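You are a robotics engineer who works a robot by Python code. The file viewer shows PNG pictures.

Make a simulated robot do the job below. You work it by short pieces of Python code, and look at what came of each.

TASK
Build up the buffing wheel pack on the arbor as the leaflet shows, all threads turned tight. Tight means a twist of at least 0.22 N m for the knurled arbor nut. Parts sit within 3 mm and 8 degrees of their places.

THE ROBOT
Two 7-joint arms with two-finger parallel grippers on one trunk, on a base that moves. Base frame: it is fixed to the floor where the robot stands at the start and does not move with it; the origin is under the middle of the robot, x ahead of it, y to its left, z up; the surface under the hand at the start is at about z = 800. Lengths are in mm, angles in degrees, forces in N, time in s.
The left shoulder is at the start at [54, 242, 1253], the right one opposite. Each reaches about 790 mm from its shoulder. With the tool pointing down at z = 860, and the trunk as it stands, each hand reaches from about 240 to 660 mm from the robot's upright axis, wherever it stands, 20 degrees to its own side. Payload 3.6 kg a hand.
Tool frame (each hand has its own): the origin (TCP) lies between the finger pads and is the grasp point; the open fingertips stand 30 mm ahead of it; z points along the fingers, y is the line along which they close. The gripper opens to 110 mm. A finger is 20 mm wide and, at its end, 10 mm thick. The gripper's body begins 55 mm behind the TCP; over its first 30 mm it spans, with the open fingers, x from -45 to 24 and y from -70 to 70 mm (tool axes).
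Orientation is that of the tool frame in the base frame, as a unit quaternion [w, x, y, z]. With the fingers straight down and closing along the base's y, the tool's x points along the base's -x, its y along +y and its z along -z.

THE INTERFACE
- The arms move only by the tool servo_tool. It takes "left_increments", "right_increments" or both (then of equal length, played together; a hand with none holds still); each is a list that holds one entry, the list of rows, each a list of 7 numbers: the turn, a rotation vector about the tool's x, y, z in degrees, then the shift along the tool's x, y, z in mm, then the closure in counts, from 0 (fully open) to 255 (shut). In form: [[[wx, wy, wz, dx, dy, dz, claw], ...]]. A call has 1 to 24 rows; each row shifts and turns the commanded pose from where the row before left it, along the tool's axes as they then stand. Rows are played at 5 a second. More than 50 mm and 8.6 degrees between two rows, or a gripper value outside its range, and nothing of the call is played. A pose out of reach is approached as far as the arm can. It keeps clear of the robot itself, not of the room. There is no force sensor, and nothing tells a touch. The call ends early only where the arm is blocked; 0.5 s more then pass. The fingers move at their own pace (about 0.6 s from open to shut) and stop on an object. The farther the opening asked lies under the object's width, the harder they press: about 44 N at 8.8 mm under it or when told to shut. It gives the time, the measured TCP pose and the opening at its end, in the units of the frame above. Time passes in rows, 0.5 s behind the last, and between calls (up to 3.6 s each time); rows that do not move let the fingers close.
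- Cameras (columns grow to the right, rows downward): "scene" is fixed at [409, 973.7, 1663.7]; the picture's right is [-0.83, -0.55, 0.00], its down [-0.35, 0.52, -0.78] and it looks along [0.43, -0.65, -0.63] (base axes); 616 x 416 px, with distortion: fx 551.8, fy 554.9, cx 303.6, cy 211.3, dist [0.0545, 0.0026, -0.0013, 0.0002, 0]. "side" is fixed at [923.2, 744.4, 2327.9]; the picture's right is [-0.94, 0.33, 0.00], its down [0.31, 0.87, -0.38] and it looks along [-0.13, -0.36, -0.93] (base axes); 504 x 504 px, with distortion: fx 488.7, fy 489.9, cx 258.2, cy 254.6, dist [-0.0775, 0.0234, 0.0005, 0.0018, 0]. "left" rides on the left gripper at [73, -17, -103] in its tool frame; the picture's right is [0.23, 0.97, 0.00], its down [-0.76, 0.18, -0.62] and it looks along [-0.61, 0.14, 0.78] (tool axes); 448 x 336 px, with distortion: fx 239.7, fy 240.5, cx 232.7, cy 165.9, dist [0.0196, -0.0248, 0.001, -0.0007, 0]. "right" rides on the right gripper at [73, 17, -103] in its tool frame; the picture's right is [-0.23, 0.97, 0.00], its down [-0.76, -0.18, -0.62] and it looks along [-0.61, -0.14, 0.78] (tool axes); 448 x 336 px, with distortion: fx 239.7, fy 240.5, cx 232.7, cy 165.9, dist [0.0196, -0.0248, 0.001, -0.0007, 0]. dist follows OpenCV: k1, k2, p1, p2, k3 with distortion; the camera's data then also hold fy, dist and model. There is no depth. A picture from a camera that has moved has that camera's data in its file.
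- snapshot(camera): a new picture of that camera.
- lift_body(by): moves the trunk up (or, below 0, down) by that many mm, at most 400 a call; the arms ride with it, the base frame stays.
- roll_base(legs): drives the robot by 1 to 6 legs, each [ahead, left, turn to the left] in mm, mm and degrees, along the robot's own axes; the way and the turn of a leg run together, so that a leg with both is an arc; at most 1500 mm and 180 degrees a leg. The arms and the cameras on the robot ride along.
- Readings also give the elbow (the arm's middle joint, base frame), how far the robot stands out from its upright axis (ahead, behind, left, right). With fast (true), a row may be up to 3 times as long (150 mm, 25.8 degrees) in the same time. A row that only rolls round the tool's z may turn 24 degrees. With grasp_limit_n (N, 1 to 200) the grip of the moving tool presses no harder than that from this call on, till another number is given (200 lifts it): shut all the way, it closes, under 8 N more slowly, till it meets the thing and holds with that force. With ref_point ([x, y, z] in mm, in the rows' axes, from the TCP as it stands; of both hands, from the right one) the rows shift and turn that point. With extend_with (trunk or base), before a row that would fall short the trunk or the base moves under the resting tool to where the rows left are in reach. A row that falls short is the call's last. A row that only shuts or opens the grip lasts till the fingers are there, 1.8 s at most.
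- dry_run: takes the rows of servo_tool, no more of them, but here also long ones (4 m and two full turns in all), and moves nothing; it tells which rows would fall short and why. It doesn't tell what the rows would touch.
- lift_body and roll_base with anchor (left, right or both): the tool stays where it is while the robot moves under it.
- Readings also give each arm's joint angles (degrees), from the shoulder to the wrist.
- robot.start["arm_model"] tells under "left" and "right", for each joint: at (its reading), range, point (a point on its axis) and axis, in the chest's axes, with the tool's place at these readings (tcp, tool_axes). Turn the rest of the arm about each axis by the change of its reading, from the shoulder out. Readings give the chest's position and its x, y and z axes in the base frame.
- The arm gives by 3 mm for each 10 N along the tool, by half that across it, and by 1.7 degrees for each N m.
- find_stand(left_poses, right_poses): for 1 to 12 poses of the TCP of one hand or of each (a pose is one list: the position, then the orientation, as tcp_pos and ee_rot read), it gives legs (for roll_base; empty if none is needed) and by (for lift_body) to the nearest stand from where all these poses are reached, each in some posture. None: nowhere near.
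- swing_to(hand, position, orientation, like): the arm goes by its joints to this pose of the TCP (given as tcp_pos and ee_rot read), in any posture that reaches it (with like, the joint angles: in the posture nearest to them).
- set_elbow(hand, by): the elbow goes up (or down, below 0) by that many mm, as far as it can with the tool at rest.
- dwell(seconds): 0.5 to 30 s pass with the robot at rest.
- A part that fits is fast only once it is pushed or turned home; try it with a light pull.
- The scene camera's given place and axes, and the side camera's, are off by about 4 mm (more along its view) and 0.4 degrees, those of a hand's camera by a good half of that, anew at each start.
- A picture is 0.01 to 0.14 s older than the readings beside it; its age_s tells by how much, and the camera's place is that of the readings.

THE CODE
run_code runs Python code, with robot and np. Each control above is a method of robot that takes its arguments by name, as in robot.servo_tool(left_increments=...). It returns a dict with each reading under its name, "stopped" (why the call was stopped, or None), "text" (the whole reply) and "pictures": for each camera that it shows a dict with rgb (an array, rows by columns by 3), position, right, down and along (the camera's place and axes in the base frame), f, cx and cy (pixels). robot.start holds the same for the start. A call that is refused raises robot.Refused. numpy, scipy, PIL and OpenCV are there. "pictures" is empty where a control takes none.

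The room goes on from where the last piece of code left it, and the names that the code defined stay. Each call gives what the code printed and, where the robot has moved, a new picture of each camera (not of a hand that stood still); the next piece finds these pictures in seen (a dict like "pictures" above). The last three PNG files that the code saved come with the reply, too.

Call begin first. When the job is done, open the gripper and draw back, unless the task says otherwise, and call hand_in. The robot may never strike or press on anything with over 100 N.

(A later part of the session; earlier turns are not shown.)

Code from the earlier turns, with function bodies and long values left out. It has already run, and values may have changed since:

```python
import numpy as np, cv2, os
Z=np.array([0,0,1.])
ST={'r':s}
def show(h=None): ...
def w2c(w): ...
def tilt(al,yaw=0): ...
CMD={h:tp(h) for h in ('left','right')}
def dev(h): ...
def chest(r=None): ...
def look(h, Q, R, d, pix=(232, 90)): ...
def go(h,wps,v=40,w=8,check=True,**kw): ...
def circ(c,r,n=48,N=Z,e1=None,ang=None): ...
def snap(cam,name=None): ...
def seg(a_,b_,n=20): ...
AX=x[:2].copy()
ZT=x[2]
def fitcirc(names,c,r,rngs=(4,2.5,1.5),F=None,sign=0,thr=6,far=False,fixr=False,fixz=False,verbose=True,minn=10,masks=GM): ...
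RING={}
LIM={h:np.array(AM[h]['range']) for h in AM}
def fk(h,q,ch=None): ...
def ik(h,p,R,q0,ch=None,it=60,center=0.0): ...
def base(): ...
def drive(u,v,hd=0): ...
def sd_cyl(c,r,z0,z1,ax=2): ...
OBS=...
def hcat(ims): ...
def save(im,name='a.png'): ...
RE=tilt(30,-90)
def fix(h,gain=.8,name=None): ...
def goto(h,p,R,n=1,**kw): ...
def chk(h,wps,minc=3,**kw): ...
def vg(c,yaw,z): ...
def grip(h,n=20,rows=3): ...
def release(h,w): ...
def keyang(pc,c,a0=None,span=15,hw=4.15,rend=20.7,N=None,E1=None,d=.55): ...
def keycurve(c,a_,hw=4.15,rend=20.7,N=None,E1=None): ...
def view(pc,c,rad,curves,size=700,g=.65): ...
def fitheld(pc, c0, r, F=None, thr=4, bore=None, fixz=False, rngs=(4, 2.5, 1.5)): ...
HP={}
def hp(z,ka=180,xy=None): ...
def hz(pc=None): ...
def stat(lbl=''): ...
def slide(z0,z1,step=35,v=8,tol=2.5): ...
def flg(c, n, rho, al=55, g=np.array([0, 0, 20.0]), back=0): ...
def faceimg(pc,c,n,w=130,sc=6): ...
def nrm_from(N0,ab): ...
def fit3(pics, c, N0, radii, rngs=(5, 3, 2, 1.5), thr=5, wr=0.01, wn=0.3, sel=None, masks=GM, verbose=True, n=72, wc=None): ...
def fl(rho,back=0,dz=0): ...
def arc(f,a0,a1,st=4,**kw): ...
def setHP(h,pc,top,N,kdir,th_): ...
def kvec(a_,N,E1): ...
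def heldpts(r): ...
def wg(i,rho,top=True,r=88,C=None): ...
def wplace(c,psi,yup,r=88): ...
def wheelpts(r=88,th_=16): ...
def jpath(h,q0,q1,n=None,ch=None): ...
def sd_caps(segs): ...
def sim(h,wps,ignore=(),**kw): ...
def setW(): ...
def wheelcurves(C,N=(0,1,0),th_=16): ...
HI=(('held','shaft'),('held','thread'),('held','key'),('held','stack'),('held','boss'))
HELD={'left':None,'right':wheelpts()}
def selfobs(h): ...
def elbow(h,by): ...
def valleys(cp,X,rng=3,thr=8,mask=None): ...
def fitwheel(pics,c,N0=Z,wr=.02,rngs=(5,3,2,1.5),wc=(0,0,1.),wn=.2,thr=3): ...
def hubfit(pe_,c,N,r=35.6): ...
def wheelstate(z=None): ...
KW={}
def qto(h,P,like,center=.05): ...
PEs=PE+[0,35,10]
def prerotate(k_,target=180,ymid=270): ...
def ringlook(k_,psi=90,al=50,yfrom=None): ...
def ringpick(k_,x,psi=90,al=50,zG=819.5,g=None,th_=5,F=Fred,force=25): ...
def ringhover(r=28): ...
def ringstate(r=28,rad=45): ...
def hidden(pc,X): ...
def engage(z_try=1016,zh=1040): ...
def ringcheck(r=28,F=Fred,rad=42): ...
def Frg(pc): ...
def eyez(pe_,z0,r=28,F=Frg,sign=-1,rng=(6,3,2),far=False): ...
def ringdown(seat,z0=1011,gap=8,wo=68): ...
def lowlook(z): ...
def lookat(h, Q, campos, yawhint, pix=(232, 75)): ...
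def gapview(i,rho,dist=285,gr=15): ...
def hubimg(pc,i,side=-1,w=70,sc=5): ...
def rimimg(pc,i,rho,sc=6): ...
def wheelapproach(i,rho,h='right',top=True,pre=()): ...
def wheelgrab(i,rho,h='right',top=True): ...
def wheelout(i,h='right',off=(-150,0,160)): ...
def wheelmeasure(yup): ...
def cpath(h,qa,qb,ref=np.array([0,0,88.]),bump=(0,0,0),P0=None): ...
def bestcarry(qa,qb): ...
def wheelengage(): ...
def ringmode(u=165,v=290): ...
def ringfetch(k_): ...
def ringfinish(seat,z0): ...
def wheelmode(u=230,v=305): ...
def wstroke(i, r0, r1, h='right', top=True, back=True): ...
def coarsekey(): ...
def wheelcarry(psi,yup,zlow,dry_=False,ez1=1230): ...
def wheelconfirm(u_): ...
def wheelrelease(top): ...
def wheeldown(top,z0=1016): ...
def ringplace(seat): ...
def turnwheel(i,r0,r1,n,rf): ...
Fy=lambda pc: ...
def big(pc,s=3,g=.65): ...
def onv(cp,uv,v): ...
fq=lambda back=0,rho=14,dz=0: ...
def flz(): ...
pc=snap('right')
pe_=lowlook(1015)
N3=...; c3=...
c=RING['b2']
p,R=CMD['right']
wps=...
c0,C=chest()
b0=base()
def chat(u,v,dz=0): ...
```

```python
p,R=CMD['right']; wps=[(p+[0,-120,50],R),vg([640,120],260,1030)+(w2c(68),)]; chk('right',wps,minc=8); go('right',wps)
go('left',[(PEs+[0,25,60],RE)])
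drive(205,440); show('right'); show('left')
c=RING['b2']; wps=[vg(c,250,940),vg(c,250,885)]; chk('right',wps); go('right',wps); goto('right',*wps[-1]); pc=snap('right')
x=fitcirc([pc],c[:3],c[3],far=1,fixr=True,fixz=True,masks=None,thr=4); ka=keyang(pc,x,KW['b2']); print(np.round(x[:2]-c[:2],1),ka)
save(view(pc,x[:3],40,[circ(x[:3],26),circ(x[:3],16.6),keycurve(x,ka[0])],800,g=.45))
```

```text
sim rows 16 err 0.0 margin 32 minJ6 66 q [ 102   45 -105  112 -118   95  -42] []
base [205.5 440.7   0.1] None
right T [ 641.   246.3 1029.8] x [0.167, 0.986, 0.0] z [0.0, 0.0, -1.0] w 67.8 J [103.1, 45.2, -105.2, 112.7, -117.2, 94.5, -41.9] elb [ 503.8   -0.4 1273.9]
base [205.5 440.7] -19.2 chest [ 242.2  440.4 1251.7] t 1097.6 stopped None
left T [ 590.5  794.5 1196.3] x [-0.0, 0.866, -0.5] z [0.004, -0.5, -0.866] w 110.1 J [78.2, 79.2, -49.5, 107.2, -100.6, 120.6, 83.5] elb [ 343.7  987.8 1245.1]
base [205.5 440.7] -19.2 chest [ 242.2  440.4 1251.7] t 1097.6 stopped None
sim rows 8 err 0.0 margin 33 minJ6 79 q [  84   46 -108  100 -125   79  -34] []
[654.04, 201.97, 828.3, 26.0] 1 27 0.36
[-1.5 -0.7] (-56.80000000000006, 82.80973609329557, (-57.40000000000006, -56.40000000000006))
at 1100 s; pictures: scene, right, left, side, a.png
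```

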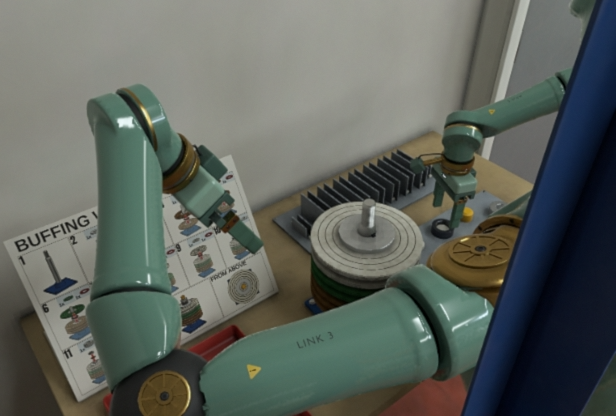

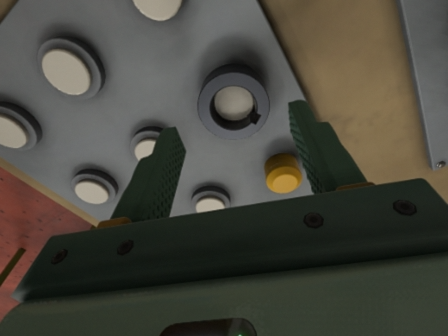

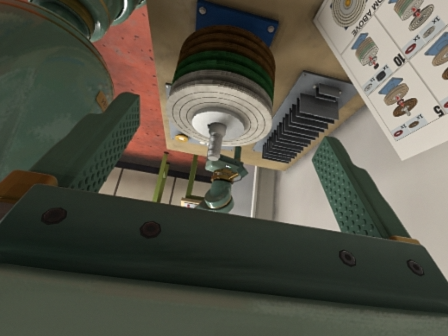

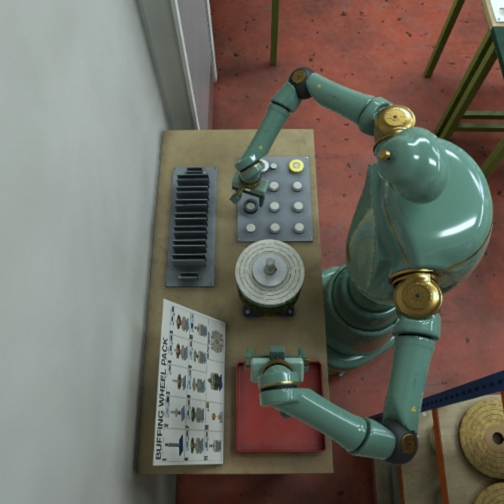

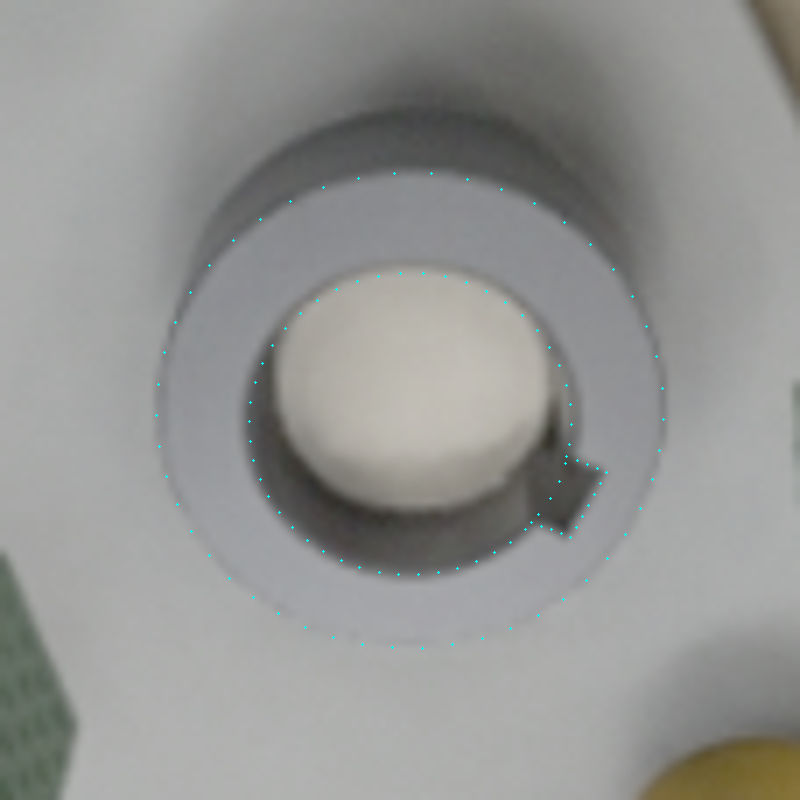

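```python
cc=np.r_[(x[:2]+c[:2])/2]; go('right',[vg(cc,240,870),vg(cc,240,870)],v=15); fix('right',.5); go('right',[vg(cc,240,842)]*2,v=10)
w=grip('right',30); assert 49<w<53
go('right',[vg(cc,240,868)],v=6); go('right',[vg(cc,240,960)]*2,v=30); OBS.pop('b2'); pc=snap('right'); pt,Rt=pc['tf']; c0_=pt+Rt@[0,0,842-828.3]
x,n_,m_=fitheld(pc,c0_,25.8,bore=16.8); ka=keyang(pc,x,-57); print(np.round(Rt.T@(x-c0_),1),n_,m_,ka,ST['r']['right_width'])
save(view(pc,x[:3],36,[circ(x[:3],25.8),circ(x[:3],16.8),keycurve(x,ka[0])],800,g=.45))
```

```text
grip width 51.2 dev (array([-0.6,  0.5, -0.6]), [0.09, 0.07, -0.1])
[-0.6 -0.2  0.4] 80 0.11838583513153388 (-58.200000000000045, 89.59448113935494, (-58.60000000000005, -58.00000000000005)) 51.2
at 1106 s; pictures: scene, right, side, a.png
```

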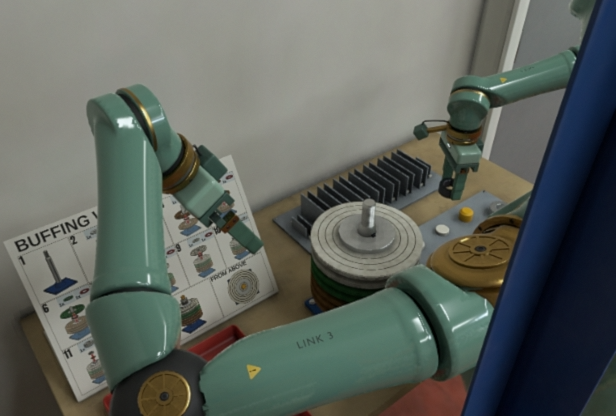

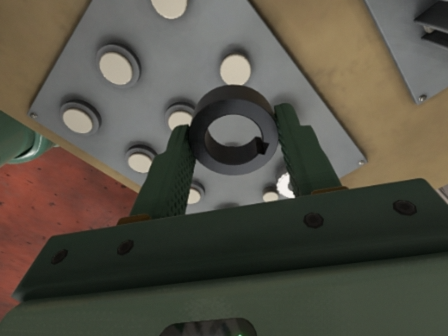

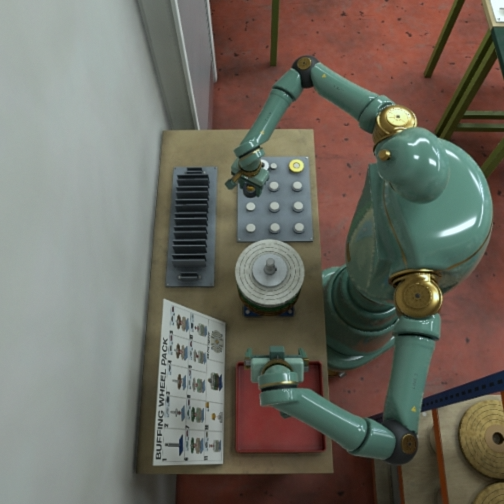

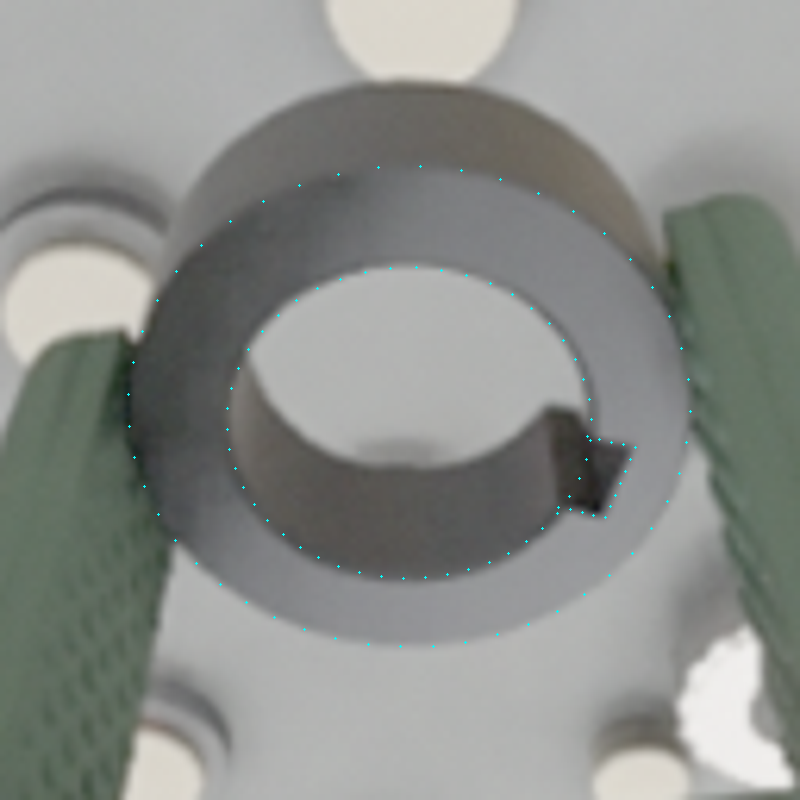

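```python
setHP('right',pc,x,Z,kvec(ka[0],Z,np.array([1.,0,0])),20); HELD['right']=heldpts(26)
wps=[vg([650,230],220,1100),vg([630,380],170,1145),hp(1105,xy=[AX[0],470]),hp(1100),hp(1090)]
chk('right',wps,held=heldpts(26)); go('right',wps,v=30); goto('right',*hp(1088))
PL=PEs+[0,25,-15]; wl=[(PL+[0,20,40],RE),(PL,RE),(PL,RE)]; chk('left',wl,lim=50); go('left',wl)
pc=snap('right'); pe_=snap('left'); top=hz(pc)+[0,0,20]
c3,N3,r3=fit3([pc,pe_],top,Z,[(25.8,1,0),(25.8,-1,-20),(16.8,-1,0)],wr=3,wn=1,sel=lambda p_,X,i:(np.abs((X-X.mean(0))@pc['tf'][1][:,1])<22)&~hidden(p_,X))
print('model',np.round(top,1),'tilt',np.degrees(N3[:2])); ka=keyang(pc,c3,180,N=N3); print(ka); show('right')
save(hcat([view(pc,c3,45,[circ(c3,25.8,72,N3),circ(c3,16.8,48,N3),keycurve(c3,ka[0],N=N3),circ([*AX,ZT],9.5)],800,g=.5),view(pe_,c3-[0,0,20],50,[circ(c3,25.8,72,N3),circ(c3-20*N3,25.8,72,N3),circ([*AX,ZT],9.5)],800,g=.5)]))
```

```text
sim rows 23 err 0.0 margin 24 minJ6 92 q [ 107    1  -91   91 -114  108  117] ['held-thread:10.0@22', 'fing-thread:19.9@22']
sim rows 8 err 0.0 margin 22 minJ6 98 q [  71   68  -55  122 -103   98  112] []
c [596.98, 510.69, 1108.22] N [-0.004, -0.03, 1.0] r [25.03, 25.63, 16.3] [26, 23, 26, 22, 22, 34] med 0.28
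model [ 596.7  511.9 1106.6] tilt [-0.2 -1.7]
(178.79999999999995, 13.922842761534469, (178.79999999999995, 166.4))
right T [ 596.6  511.6 1120.4] x [0.47, -0.882, 0.0] z [0.0, 0.0, -1.0] w 51.2 J [98.9, 0.6, -82.6, 91.4, -127.4, 120.3, 112.3] elb [ 572.6  226.3 1273.8]
base [205.5 440.5] -19.2 chest [ 241.   439.2 1252.7] t 1113.4 stopped None
at 1113 s; pictures: scene, right, left, side, a.png
```

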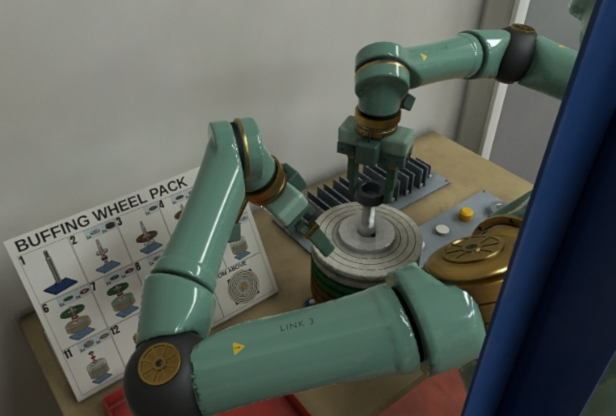

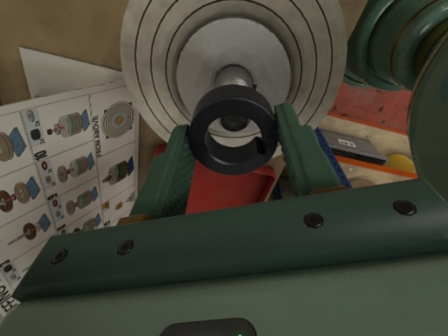

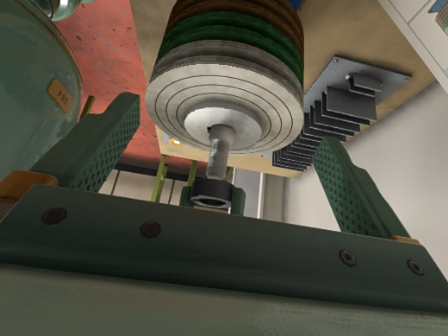

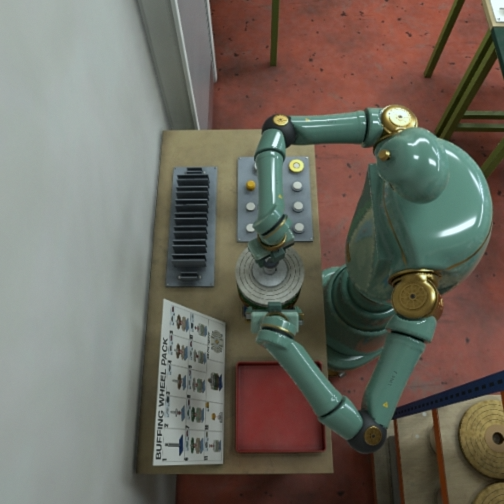

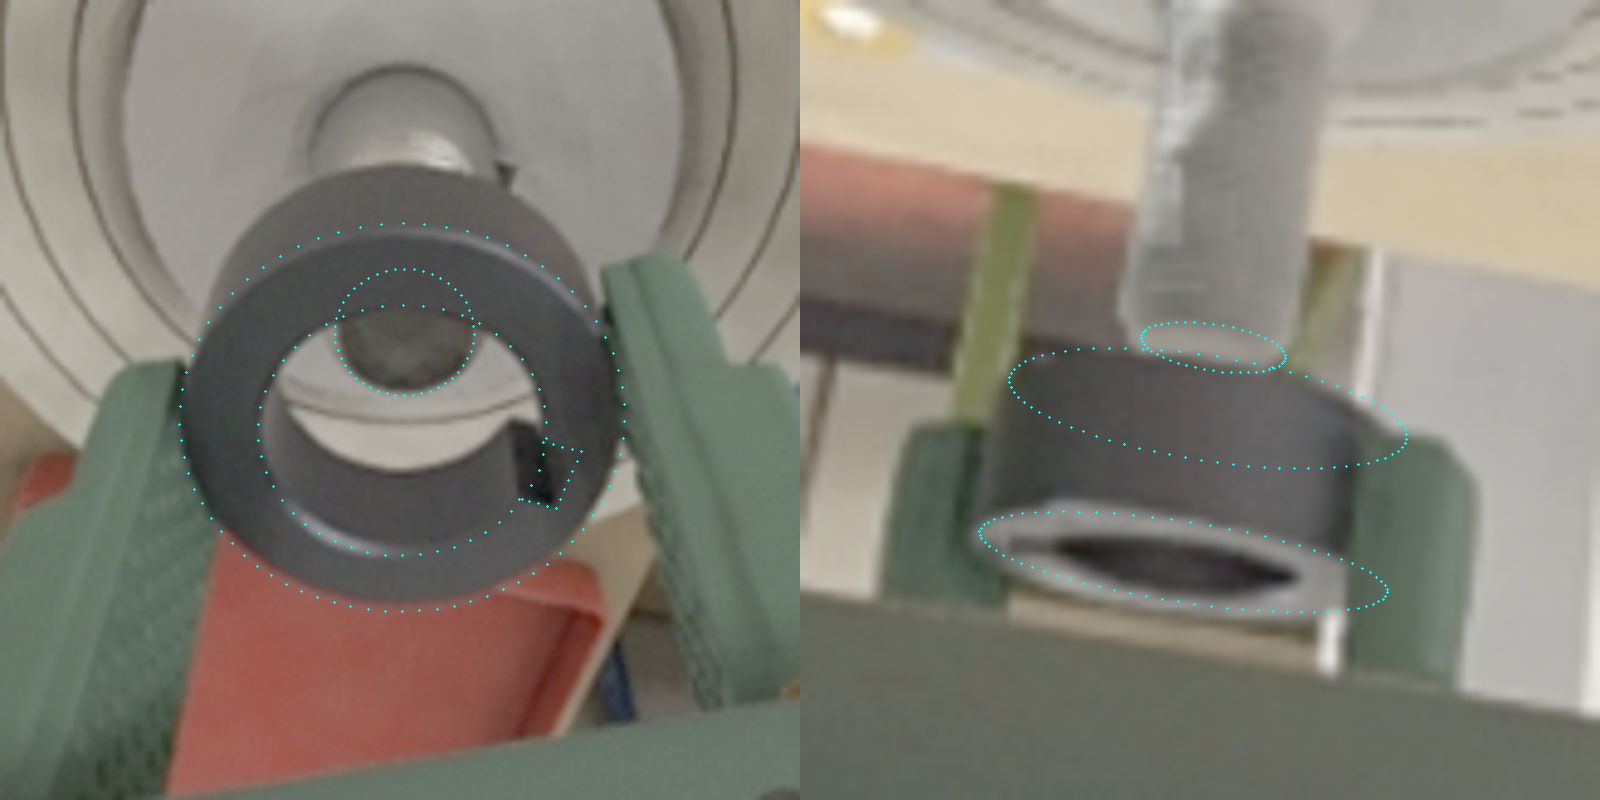

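```python
def colz(r=25.6,th=20):
    pc=snap('right'); pe_=snap('left'); top=hz(pc)+[0,0,th]
    c3,N3,r3=fit3([pe_],top,Z,[(r,0,0),(r,-1,-th)],wr=30,wn=30,wc=(3,3,0),rngs=(4,2.5,1.5),sel=lambda p_,X,i:(np.abs((X-X.mean(0))@pc['tf'][1][:,1])<r*.75)&((X[:,1]>X[:,1].mean())),verbose=False)
    print('eye underside',round(c3[2]-th,1),'model',round(top[2]-th,1)); return c3[2]-th,pc,pe_,c3
o=sim('right',[hp(1015)],held=heldpts(26),ignore=HI+(('held','flange'),))
go('right',[hp(1052)]*2,v=12); fix('right',.6); go('right',[hp(1040)]*3,v=12); fix('right',.5); go('right',[hp(1040)]*2); stat('1040'); colz(); fix('right',.3)
go('right',[hp(1030)]*2,v=4); stat('1030'); colz()
go('right',[hp(1023)]*2,v=3); stat('1023'); colz()
go('right',[hp(1017)]*2,v=2); stat('1017'); z_,pc,pe_,c3=colz()
save(hcat([view(pc,c3,55,[circ(c3,25.8),keycurve(c3,180)],800,g=.5),view(pe_,c3-[0,0,10],55,[circ(c3,25.8),circ(c3-[0,0,20],25.8),circ([*AX,1016],49.8)],800,g=.55)]))
```

```text
sim rows 3 err 0.0 margin 24 minJ6 110 q [  93    1  -90   92 -128  110  118] ['fing-flange:3.7@2', 'fing-key:6.8@2', 'fing-shaft:9.4@2', 'fing-stack:13.8@2', 'fing-thread:13.9@1', 'body-thread:19.9@2']
1040 cmd [ 596.4  511.9 1040. ] meas-cmd [ 0.2 -0.   1.2] rot [-0.07, 0.08, -0.18] w 51.2
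eye underside 1043.2 model 1041.2
1030 cmd [ 596.4  511.9 1030. ] meas-cmd [-0.7  1.4 -0.4] rot [0.18, 0.03, 0.14] w 51.2
eye underside 1032.7 model 1029.6
1023 cmd [ 596.4  511.9 1023. ] meas-cmd [-0.7  1.2 -0.9] rot [0.1, 0.12, 0.18] w 51.2
eye underside 1023.2 model 1022.1
1017 cmd [ 596.4  511.9 1017. ] meas-cmd [-1.2  1.1 -2.3] rot [0.34, -0.01, 0.13] w 51.2
eye underside 1018.9 model 1014.7
at 1119 s; pictures: scene, right, side, a.png
```

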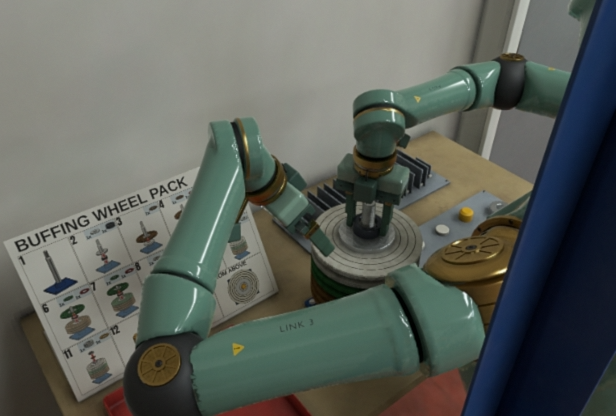

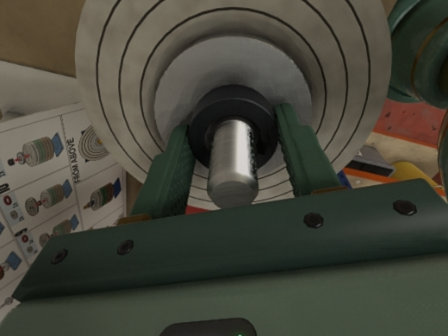

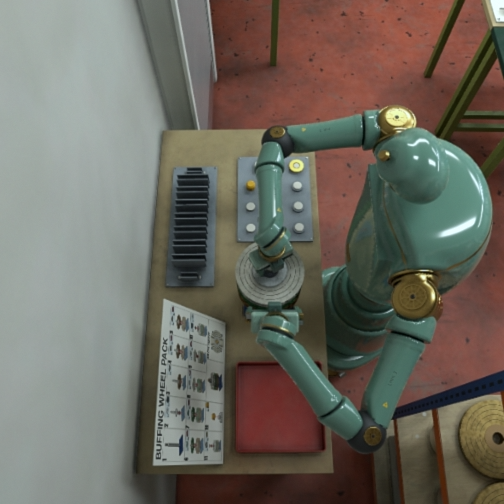

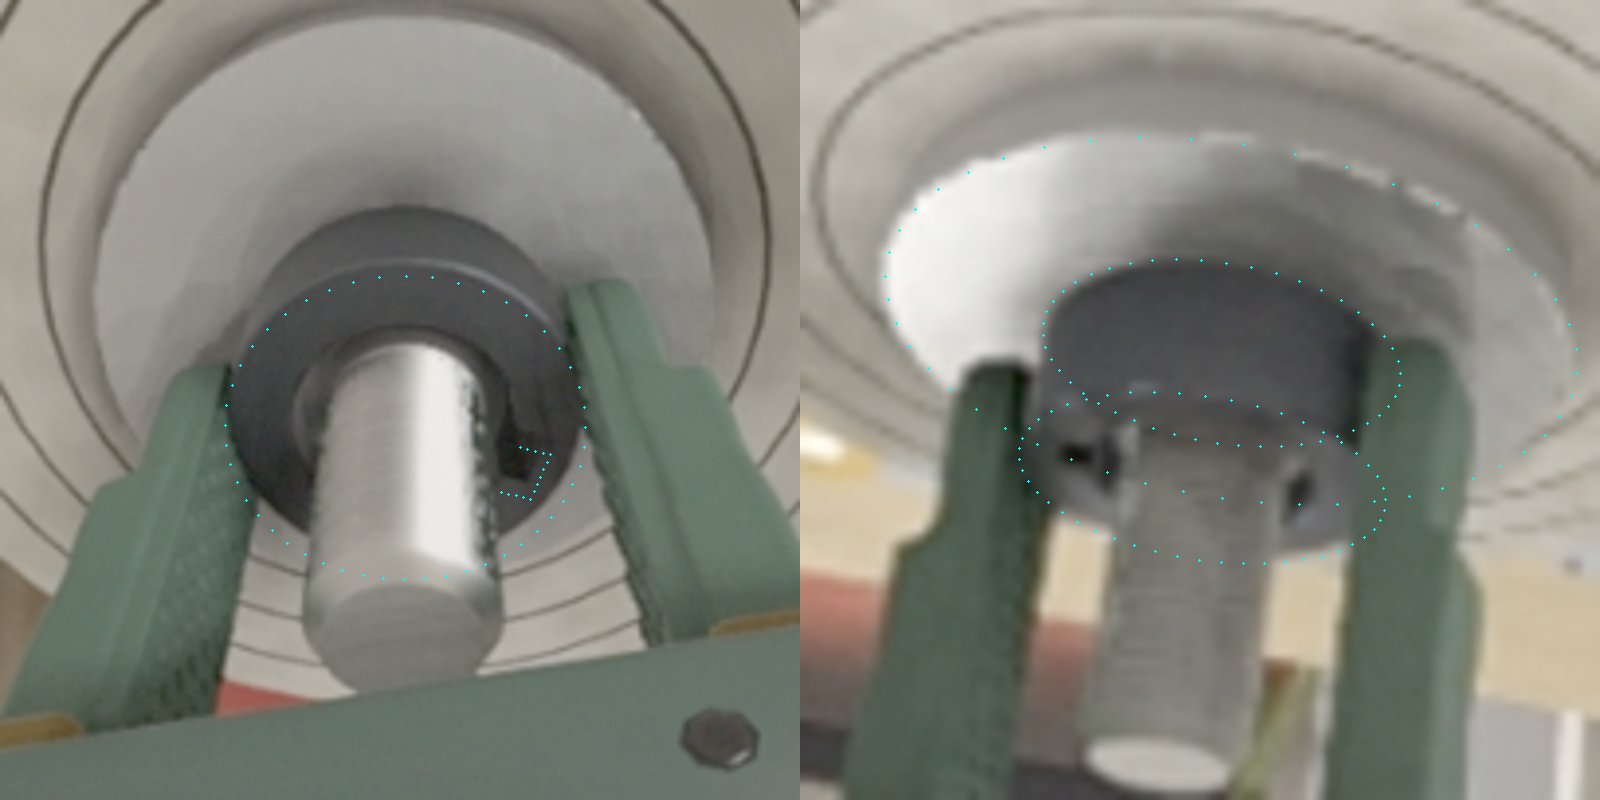

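```python
go('right',[hp(1014.8)]*3,v=1); stat('1014.8'); z2,pc,pe_,c3=colz()
release('right',66); HELD['right']=None; p,R=CMD['right']; go('right',[(p+[0,0,30],R)]*2,v=12); pcA=snap('right')
go('right',[(p+[0,0,85],R),(p+[10,-110,95],R)],v=25); OBS['collar']=sd_cyl(AX,26,1015,1035)
PL2=PEs+[0,45,-45]; chk('left',[(PL2,RE)]); go('left',[(PL2,RE)]*2); pe_=snap('left')
c3,N3,r3=fit3([pe_],[*AX,1036],Z,[(25.6,0,0),(25.8,-1,-20)],wr=30,wn=30,wc=(5,5,0),rngs=(4,2.5,1.5),sel=lambda p_,X,i:X[:,1]>X[:,1].mean()-5)
c4,N4,r4=fit3([pe_],[*AX,1016],Z,[(49.7,0,0)],wr=30,wn=30,wc=(5,5,0),rngs=(3,2,1.5),sel=lambda p_,X,i:X[:,1]>X[:,1].mean()-5)
save(hcat([view(pcA,[*AX,1035],55,[circ([*AX,1035],25.8),keycurve([*AX,1035],180)],700,g=.5),view(pe_,c3-[0,0,0],60,[circ(c3,25.8),circ(c3-[0,0,20],25.8),circ(c4,49.8)],1000,g=.55)]))
```

```text
1014.8 cmd [ 596.4  511.9 1014.8] meas-cmd [ 0.2  0.4 -0.2] rot [0.22, -0.01, 0.19] w 51.2
eye underside 1017.4 model 1014.6
open 66.1
sim rows 2 err 0.0 margin 22 minJ6 95 q [  63   71  -52  121 -103   95  108] []
c [595.74, 511.85, 1034.6] N [0.0, 0.0, 1.0] r [25.6, 25.79] [41, 35] med 0.36
c [596.3, 511.88, 1014.21] N [-0.0, 0.0, 1.0] r [49.7] [38] med 0.26
at 1124 s; pictures: scene, right, left, side, a.png
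```

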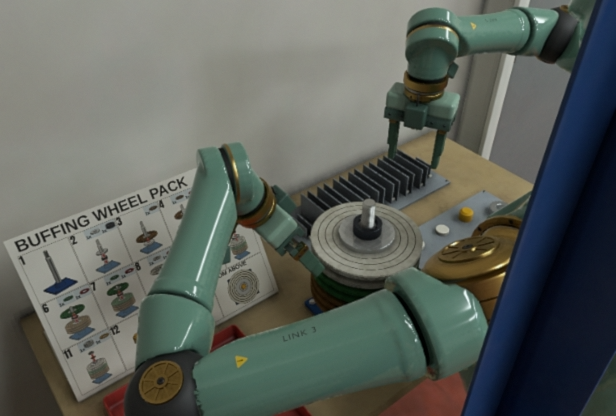

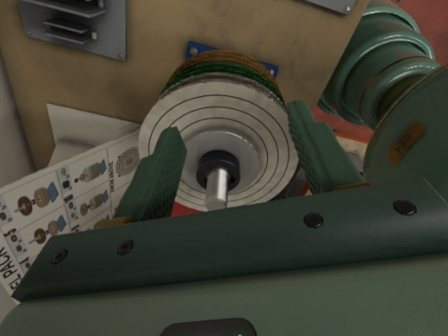

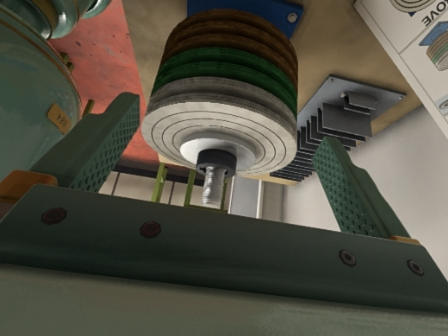

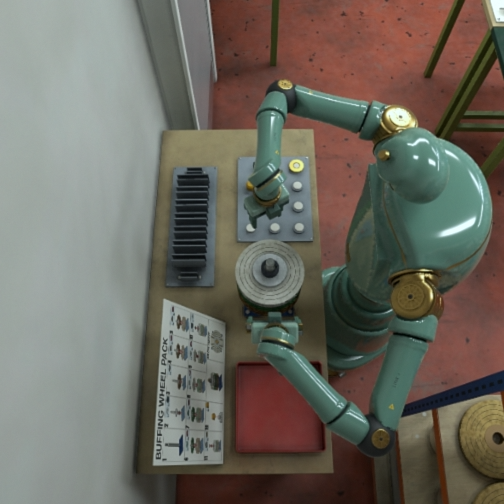

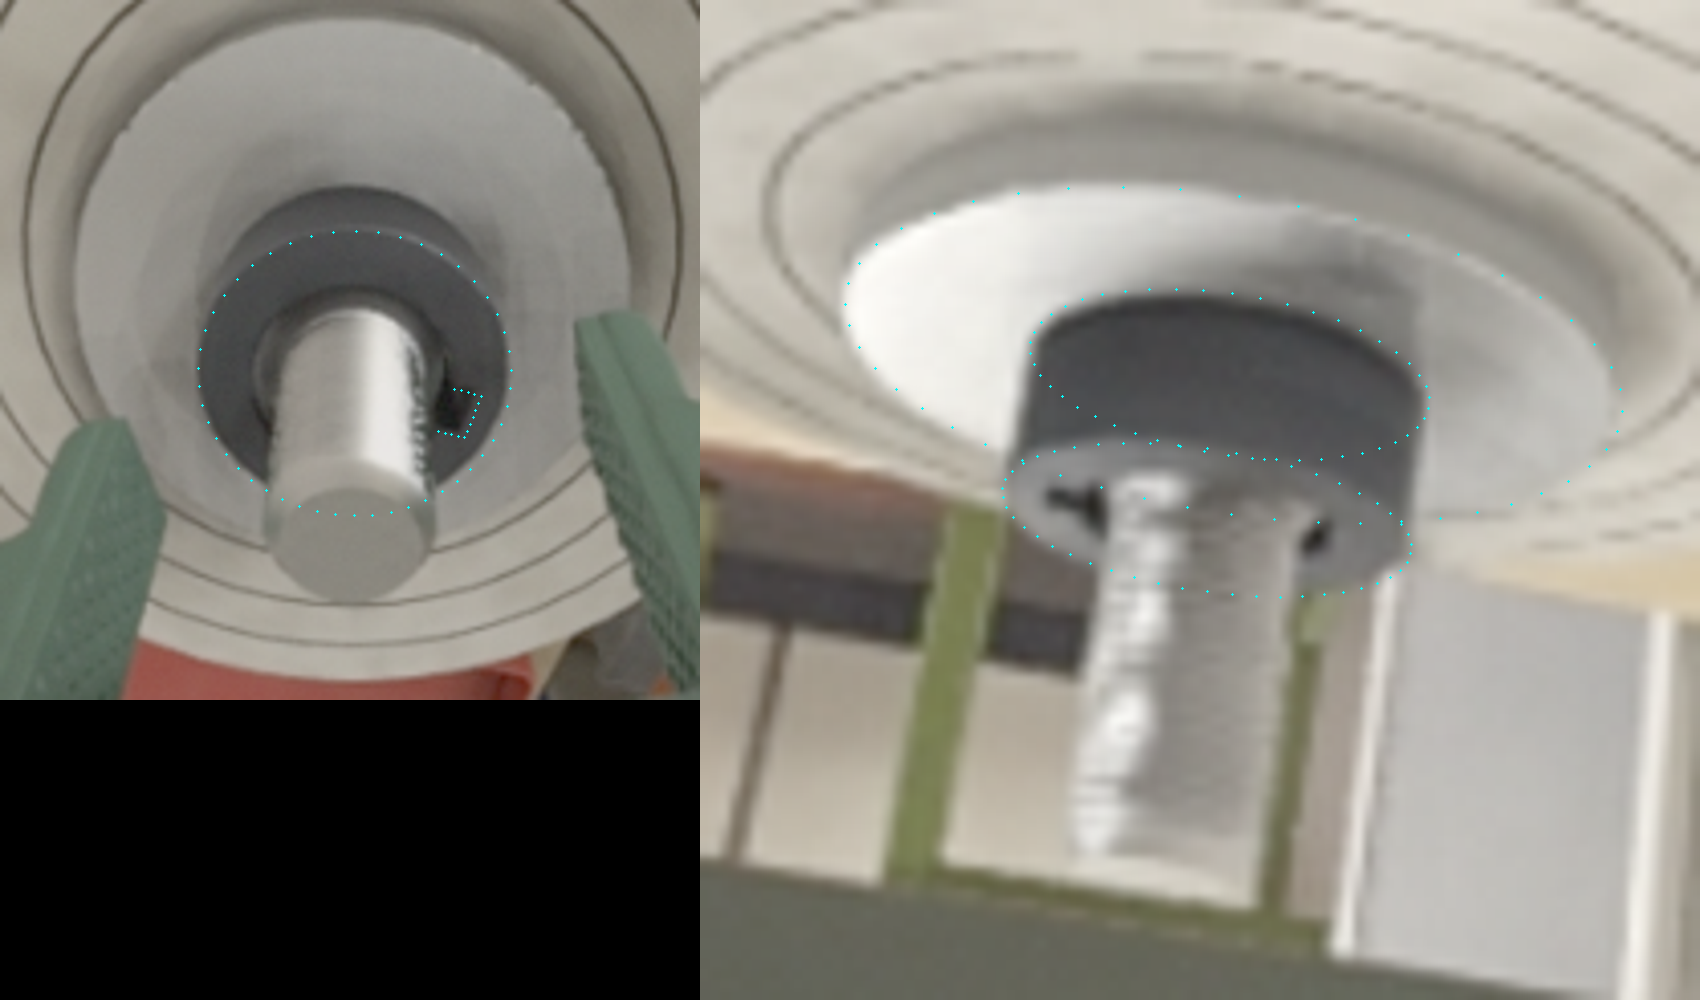

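```python
c=RING['w']; p,R=CMD['right']
wps=[vg([610,300],170,1130),vg([560,130],230,1020),vg(c,270,920),vg(c,270,875)]; chk('right',wps); go('right',wps); goto('right',*wps[-1]); WP=[snap('right')]
P_=(look('right',c[:3],tilt(25,250),170,pix=(232,110)),tilt(25,250)); o=sim('right',[P_]); 
if o['err']<1 and (not o['clear'] or o['clear'][0][0]>8): go('right',[P_]); goto('right',*P_); WP.append(snap('right'))
Fy=lambda pc:(pc['rgb'].astype(float)@[.5,.5,-1.])
x=fitcirc(WP,c[:3],c[3],F=Fy,sign=-1,far=1,masks=None,thr=5); xb=fitcirc(WP,x[:3],12,F=Fy,sign=1,far=-1,fixz=True,masks=None,thr=5)
save(hcat([view(pc,x[:3],40,[circ(x[:3],x[3]),circ(x[:3]-[0,0,4],x[3]),circ(xb[:3],xb[3])],800,g=.6) for pc in WP]))
```

```text
sim rows 25 err 0.0 margin 12 minJ6 69 q [  80   87 -115  124 -135   69  -64] []
sim rows 4 err 0.0 margin 10 minJ6 76 q [  80   67 -117  122 -154  102  -36] ['fing-w:18.5@3']
[490.34, 38.22, 822.11, 25.89] 2 59 0.19
[490.36, 38.13, 822.11, 12.26] 2 46 0.35
at 1134 s; pictures: scene, right, side, a.png
```

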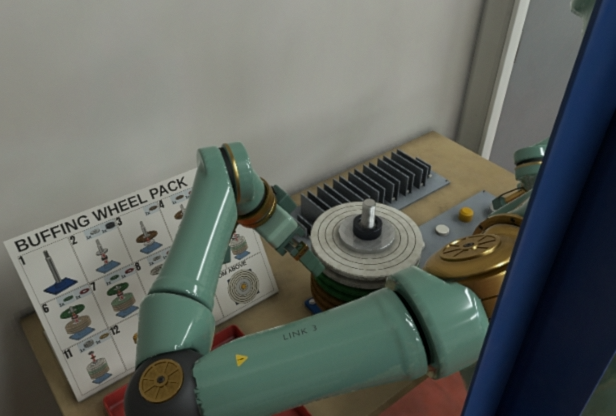

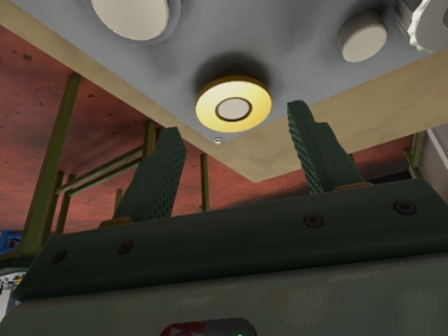

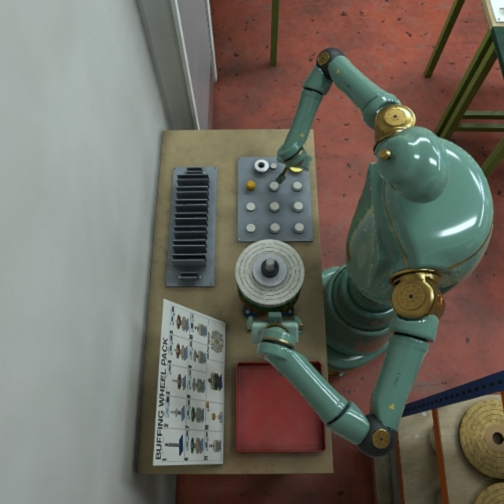

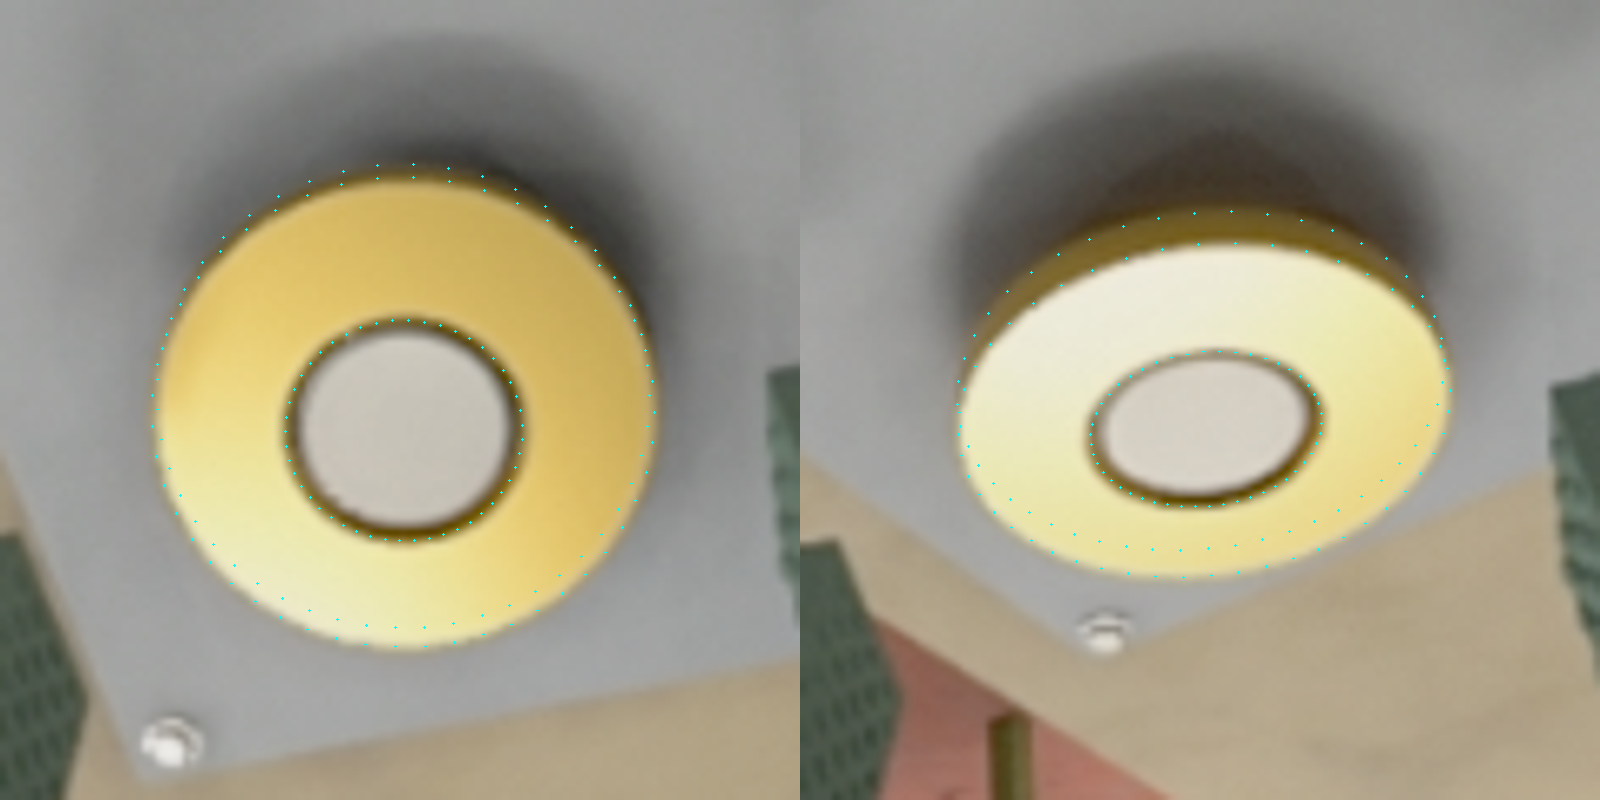

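```python
cc=np.array([490.3,38.1]); wps=[vg(cc,270,880),vg(cc,270,865)]; chk('right',wps); go('right',wps); goto('right',*wps[-1]); go('right',[vg(cc,270,844.3)]*2,v=8); print(dev('right'))
w=grip('right',25); assert 49<w<53
go('right',[vg(cc,270,860)],v=5); go('right',[vg(cc,270,950)]*2,v=30); OBS.pop('w'); pc=snap('right'); pt,Rt=pc['tf']; c0_=pt+Rt@[0,0,844.3-822]
x,n_,m_=fitheld(pc,c0_,25.9,F=Fy,bore=12.3); print(np.round(Rt.T@(x-c0_),1),n_,m_,ST['r']['right_width'])
setHP('right',pc,x,Z,np.array([1.,0,0]),5); HELD['right']=heldpts(26)
save(view(pc,x[:3],36,[circ(x[:3],25.9),circ(x[:3],12.3),circ(x-[0,0,5],25.9)],700,g=.6))
```

```text
sim rows 5 err 0.0 margin 13 minJ6 66 q [  77   85 -114  122 -135   66  -63] ['fing-w:16.0@4']
(array([-2.5,  0.2, -0.7]), [-0.21, 0.29, -0.08])
grip width 51.0 dev (array([-2.1,  0.3, -0.3]), [0.16, 0.03, -0.08])
[-0.2  0.2 -0.5] 69 0.12017879725526237 51.0
at 1142 s; pictures: scene, right, side, a.png
```

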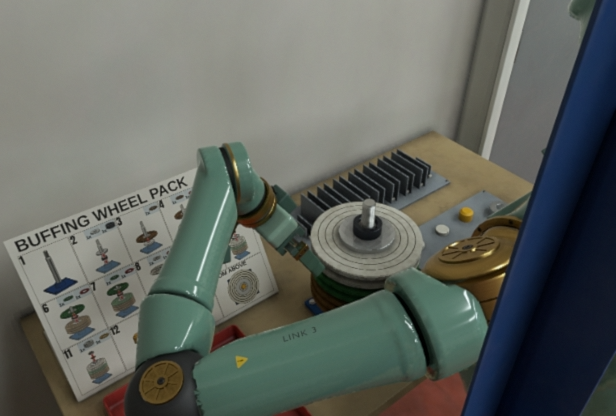

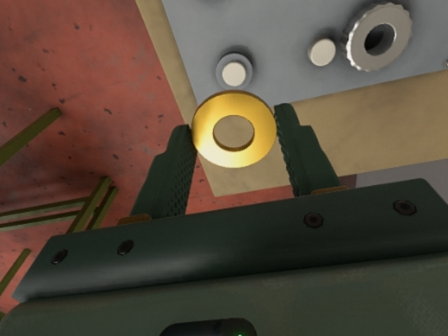

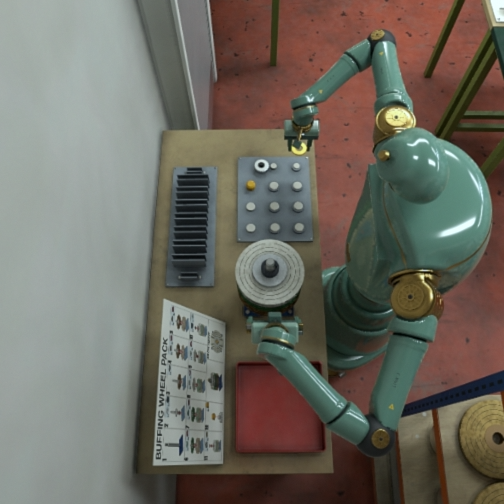

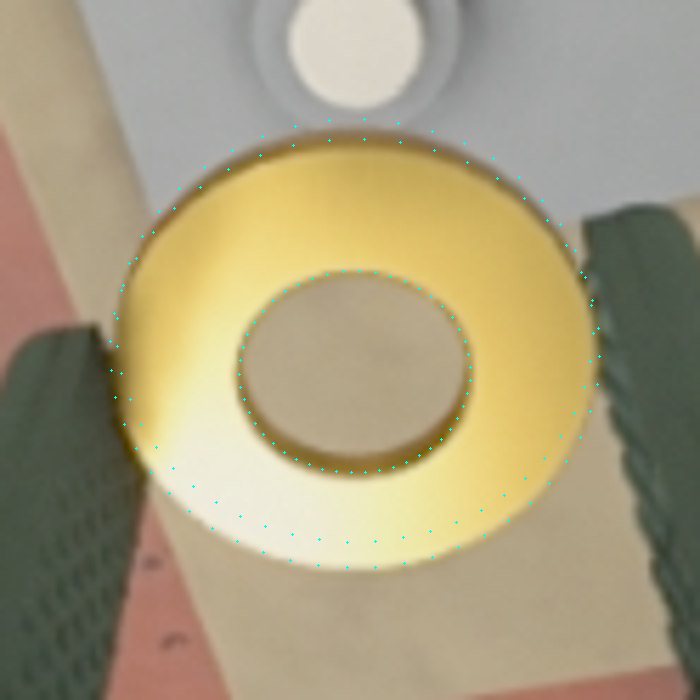

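```python
KA=-160; HP['ka']=KA
wps=[vg([590,150],250,1050),vg([640,260],210,1110),vg([630,380],160,1145),hp(1110,KA,xy=[AX[0],470]),hp(1100,KA),hp(1090,KA)]
chk('right',wps,held=heldpts(26)); go('right',wps,v=30); goto('right',*hp(1086,KA))
chk('left',[(PL,RE)]); go('left',[(PL,RE)]*2)
pc=snap('right'); pe_=snap('left'); top=hz(pc)+[0,0,5]
c3,N3,r3=fit3([pc,pe_],top,Z,[(25.8,1,0),(25.8,-1,-5),(12.4,-1,0)],wr=3,wn=1,sel=lambda p_,X,i:(np.abs((X-X.mean(0))@pc['tf'][1][:,1])<22)&~hidden(p_,X))
print('model',np.round(top,1),'tilt',np.degrees(N3[:2])); show('right')
save(hcat([view(pc,c3,40,[circ(c3,25.8,72,N3),circ(c3,12.4,48,N3),circ([*AX,ZT],9.5)],800,g=.55),view(pe_,c3-[0,0,15],45,[circ(c3,25.8,72,N3),circ(c3-5*N3,25.8,72,N3),circ([*AX,ZT],9.5)],800,g=.55)]))
```

```text
sim rows 31 err 0.0 margin 12 minJ6 88 q [ 104    1  -88   91 -118  112  124] ['held-thread:10.0@30', 'fing-thread:15.3@30']
sim rows 2 err 0.0 margin 22 minJ6 97 q [  69   67  -52  122 -104   99  112] []
c [595.62, 514.16, 1090.66] N [0.001, -0.025, 1.0] r [25.5, 25.38, 12.22] [26, 23, 33, 24, 23, 35] med 0.21
model [ 595.4  513.6 1091.2] tilt [ 0.  -1.4]
right T [ 595.1  513.6 1113.3] x [0.344, -0.939, 0.008] z [0.0, -0.009, -1.0] w 51.0 J [93.9, -0.4, -79.2, 91.3, -136.2, 126.6, 116.7] elb [ 573.   231.8 1253. ]
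base [205.4 440.6] -19.2 chest [ 242.3  440.6 1253.8] t 1150.5 stopped None
at 1151 s; pictures: scene, right, left, side, a.png
```

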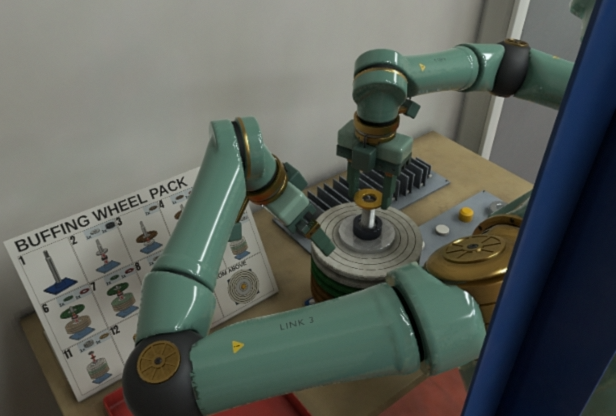

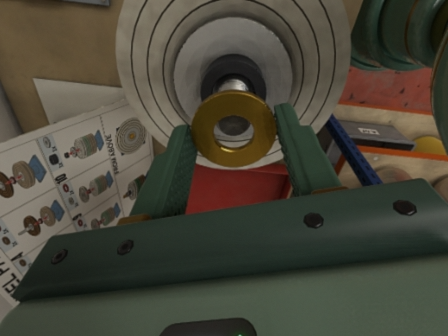

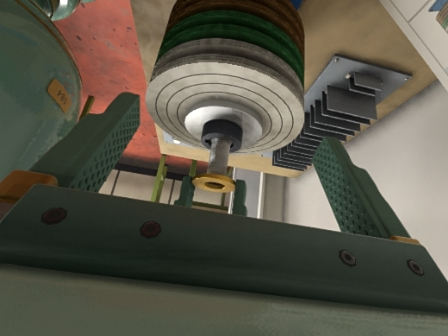

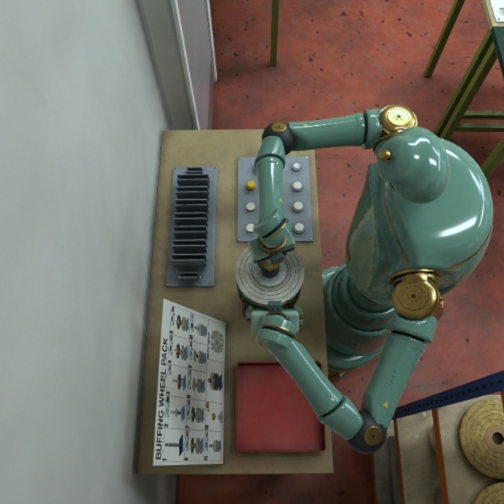

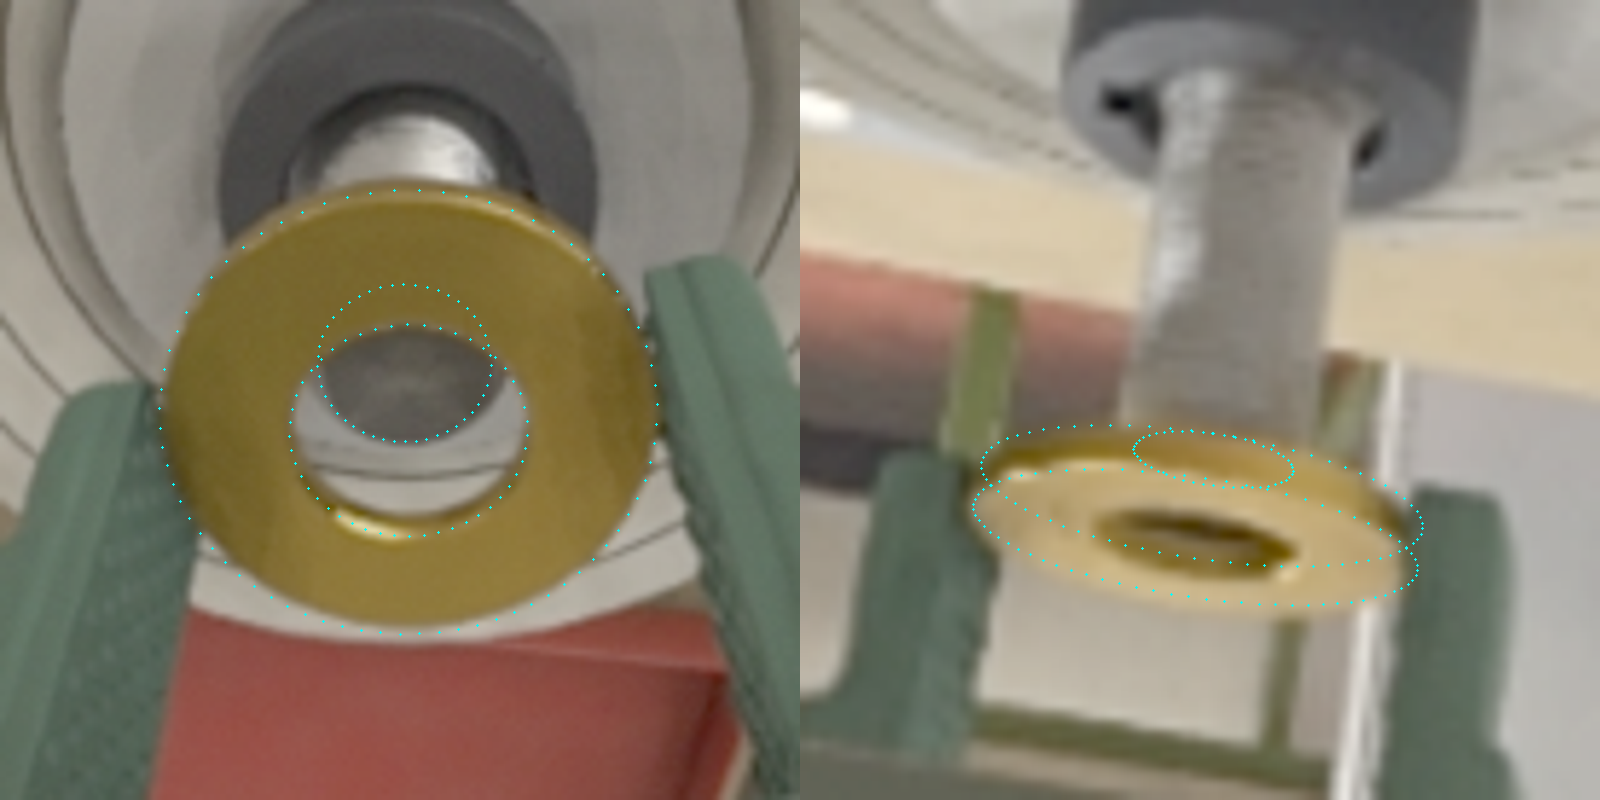

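```python
for i in range(3):
    fix('right',.7); go('right',[hp(1084,KA)]*2,v=3); stat('1084')
go('right',[hp(1078,KA)]*2,v=2); stat('1078'); go('right',[hp(1073,KA)]*2,v=2); pc,d=stat('1073'); z_,pc,pe_,c3=colz(25.7,5)
top=hz(pc)+[0,0,5]; x,n_,m_=fitheld(pc,top,25.9,F=Fy); print('shift',np.round(x-top,1))
save(hcat([view(pc,top,40,[circ(top,25.8),circ(top,12.4),circ([*AX,ZT],9.5)],700,g=.55),view(pe_,c3-[0,0,5],45,[circ(c3,25.8),circ(c3-[0,0,5],25.8),circ([*AX,ZT],9.5)],700,g=.55)]))
```

```text
1084 cmd [ 596.4  511.9 1084. ] meas-cmd [0.2 0.5 0.4] rot [0.02, -0.42, -0.38] w 51.0
1084 cmd [ 596.4  511.9 1084. ] meas-cmd [-0.5  0.1 -1. ] rot [0.36, 0.09, 0.11] w 51.0
1084 cmd [ 596.4  511.9 1084. ] meas-cmd [ 0.4 -1.4  0.7] rot [-0.09, 0.43, 0.21] w 51.0
1078 cmd [ 596.4  511.9 1078. ] meas-cmd [1.3 0.1 0.7] rot [-0.09, 0.4, 0.17] w 51.0
1073 cmd [ 596.4  511.9 1073. ] meas-cmd [ 0.1 -0.2  0.7] rot [-0.09, 0.38, 0.2] w 51.0
eye underside 1072.8 model 1073.7
shift [-0.   0.8 -1.7]
at 1154 s; pictures: scene, right, side, a.png
```

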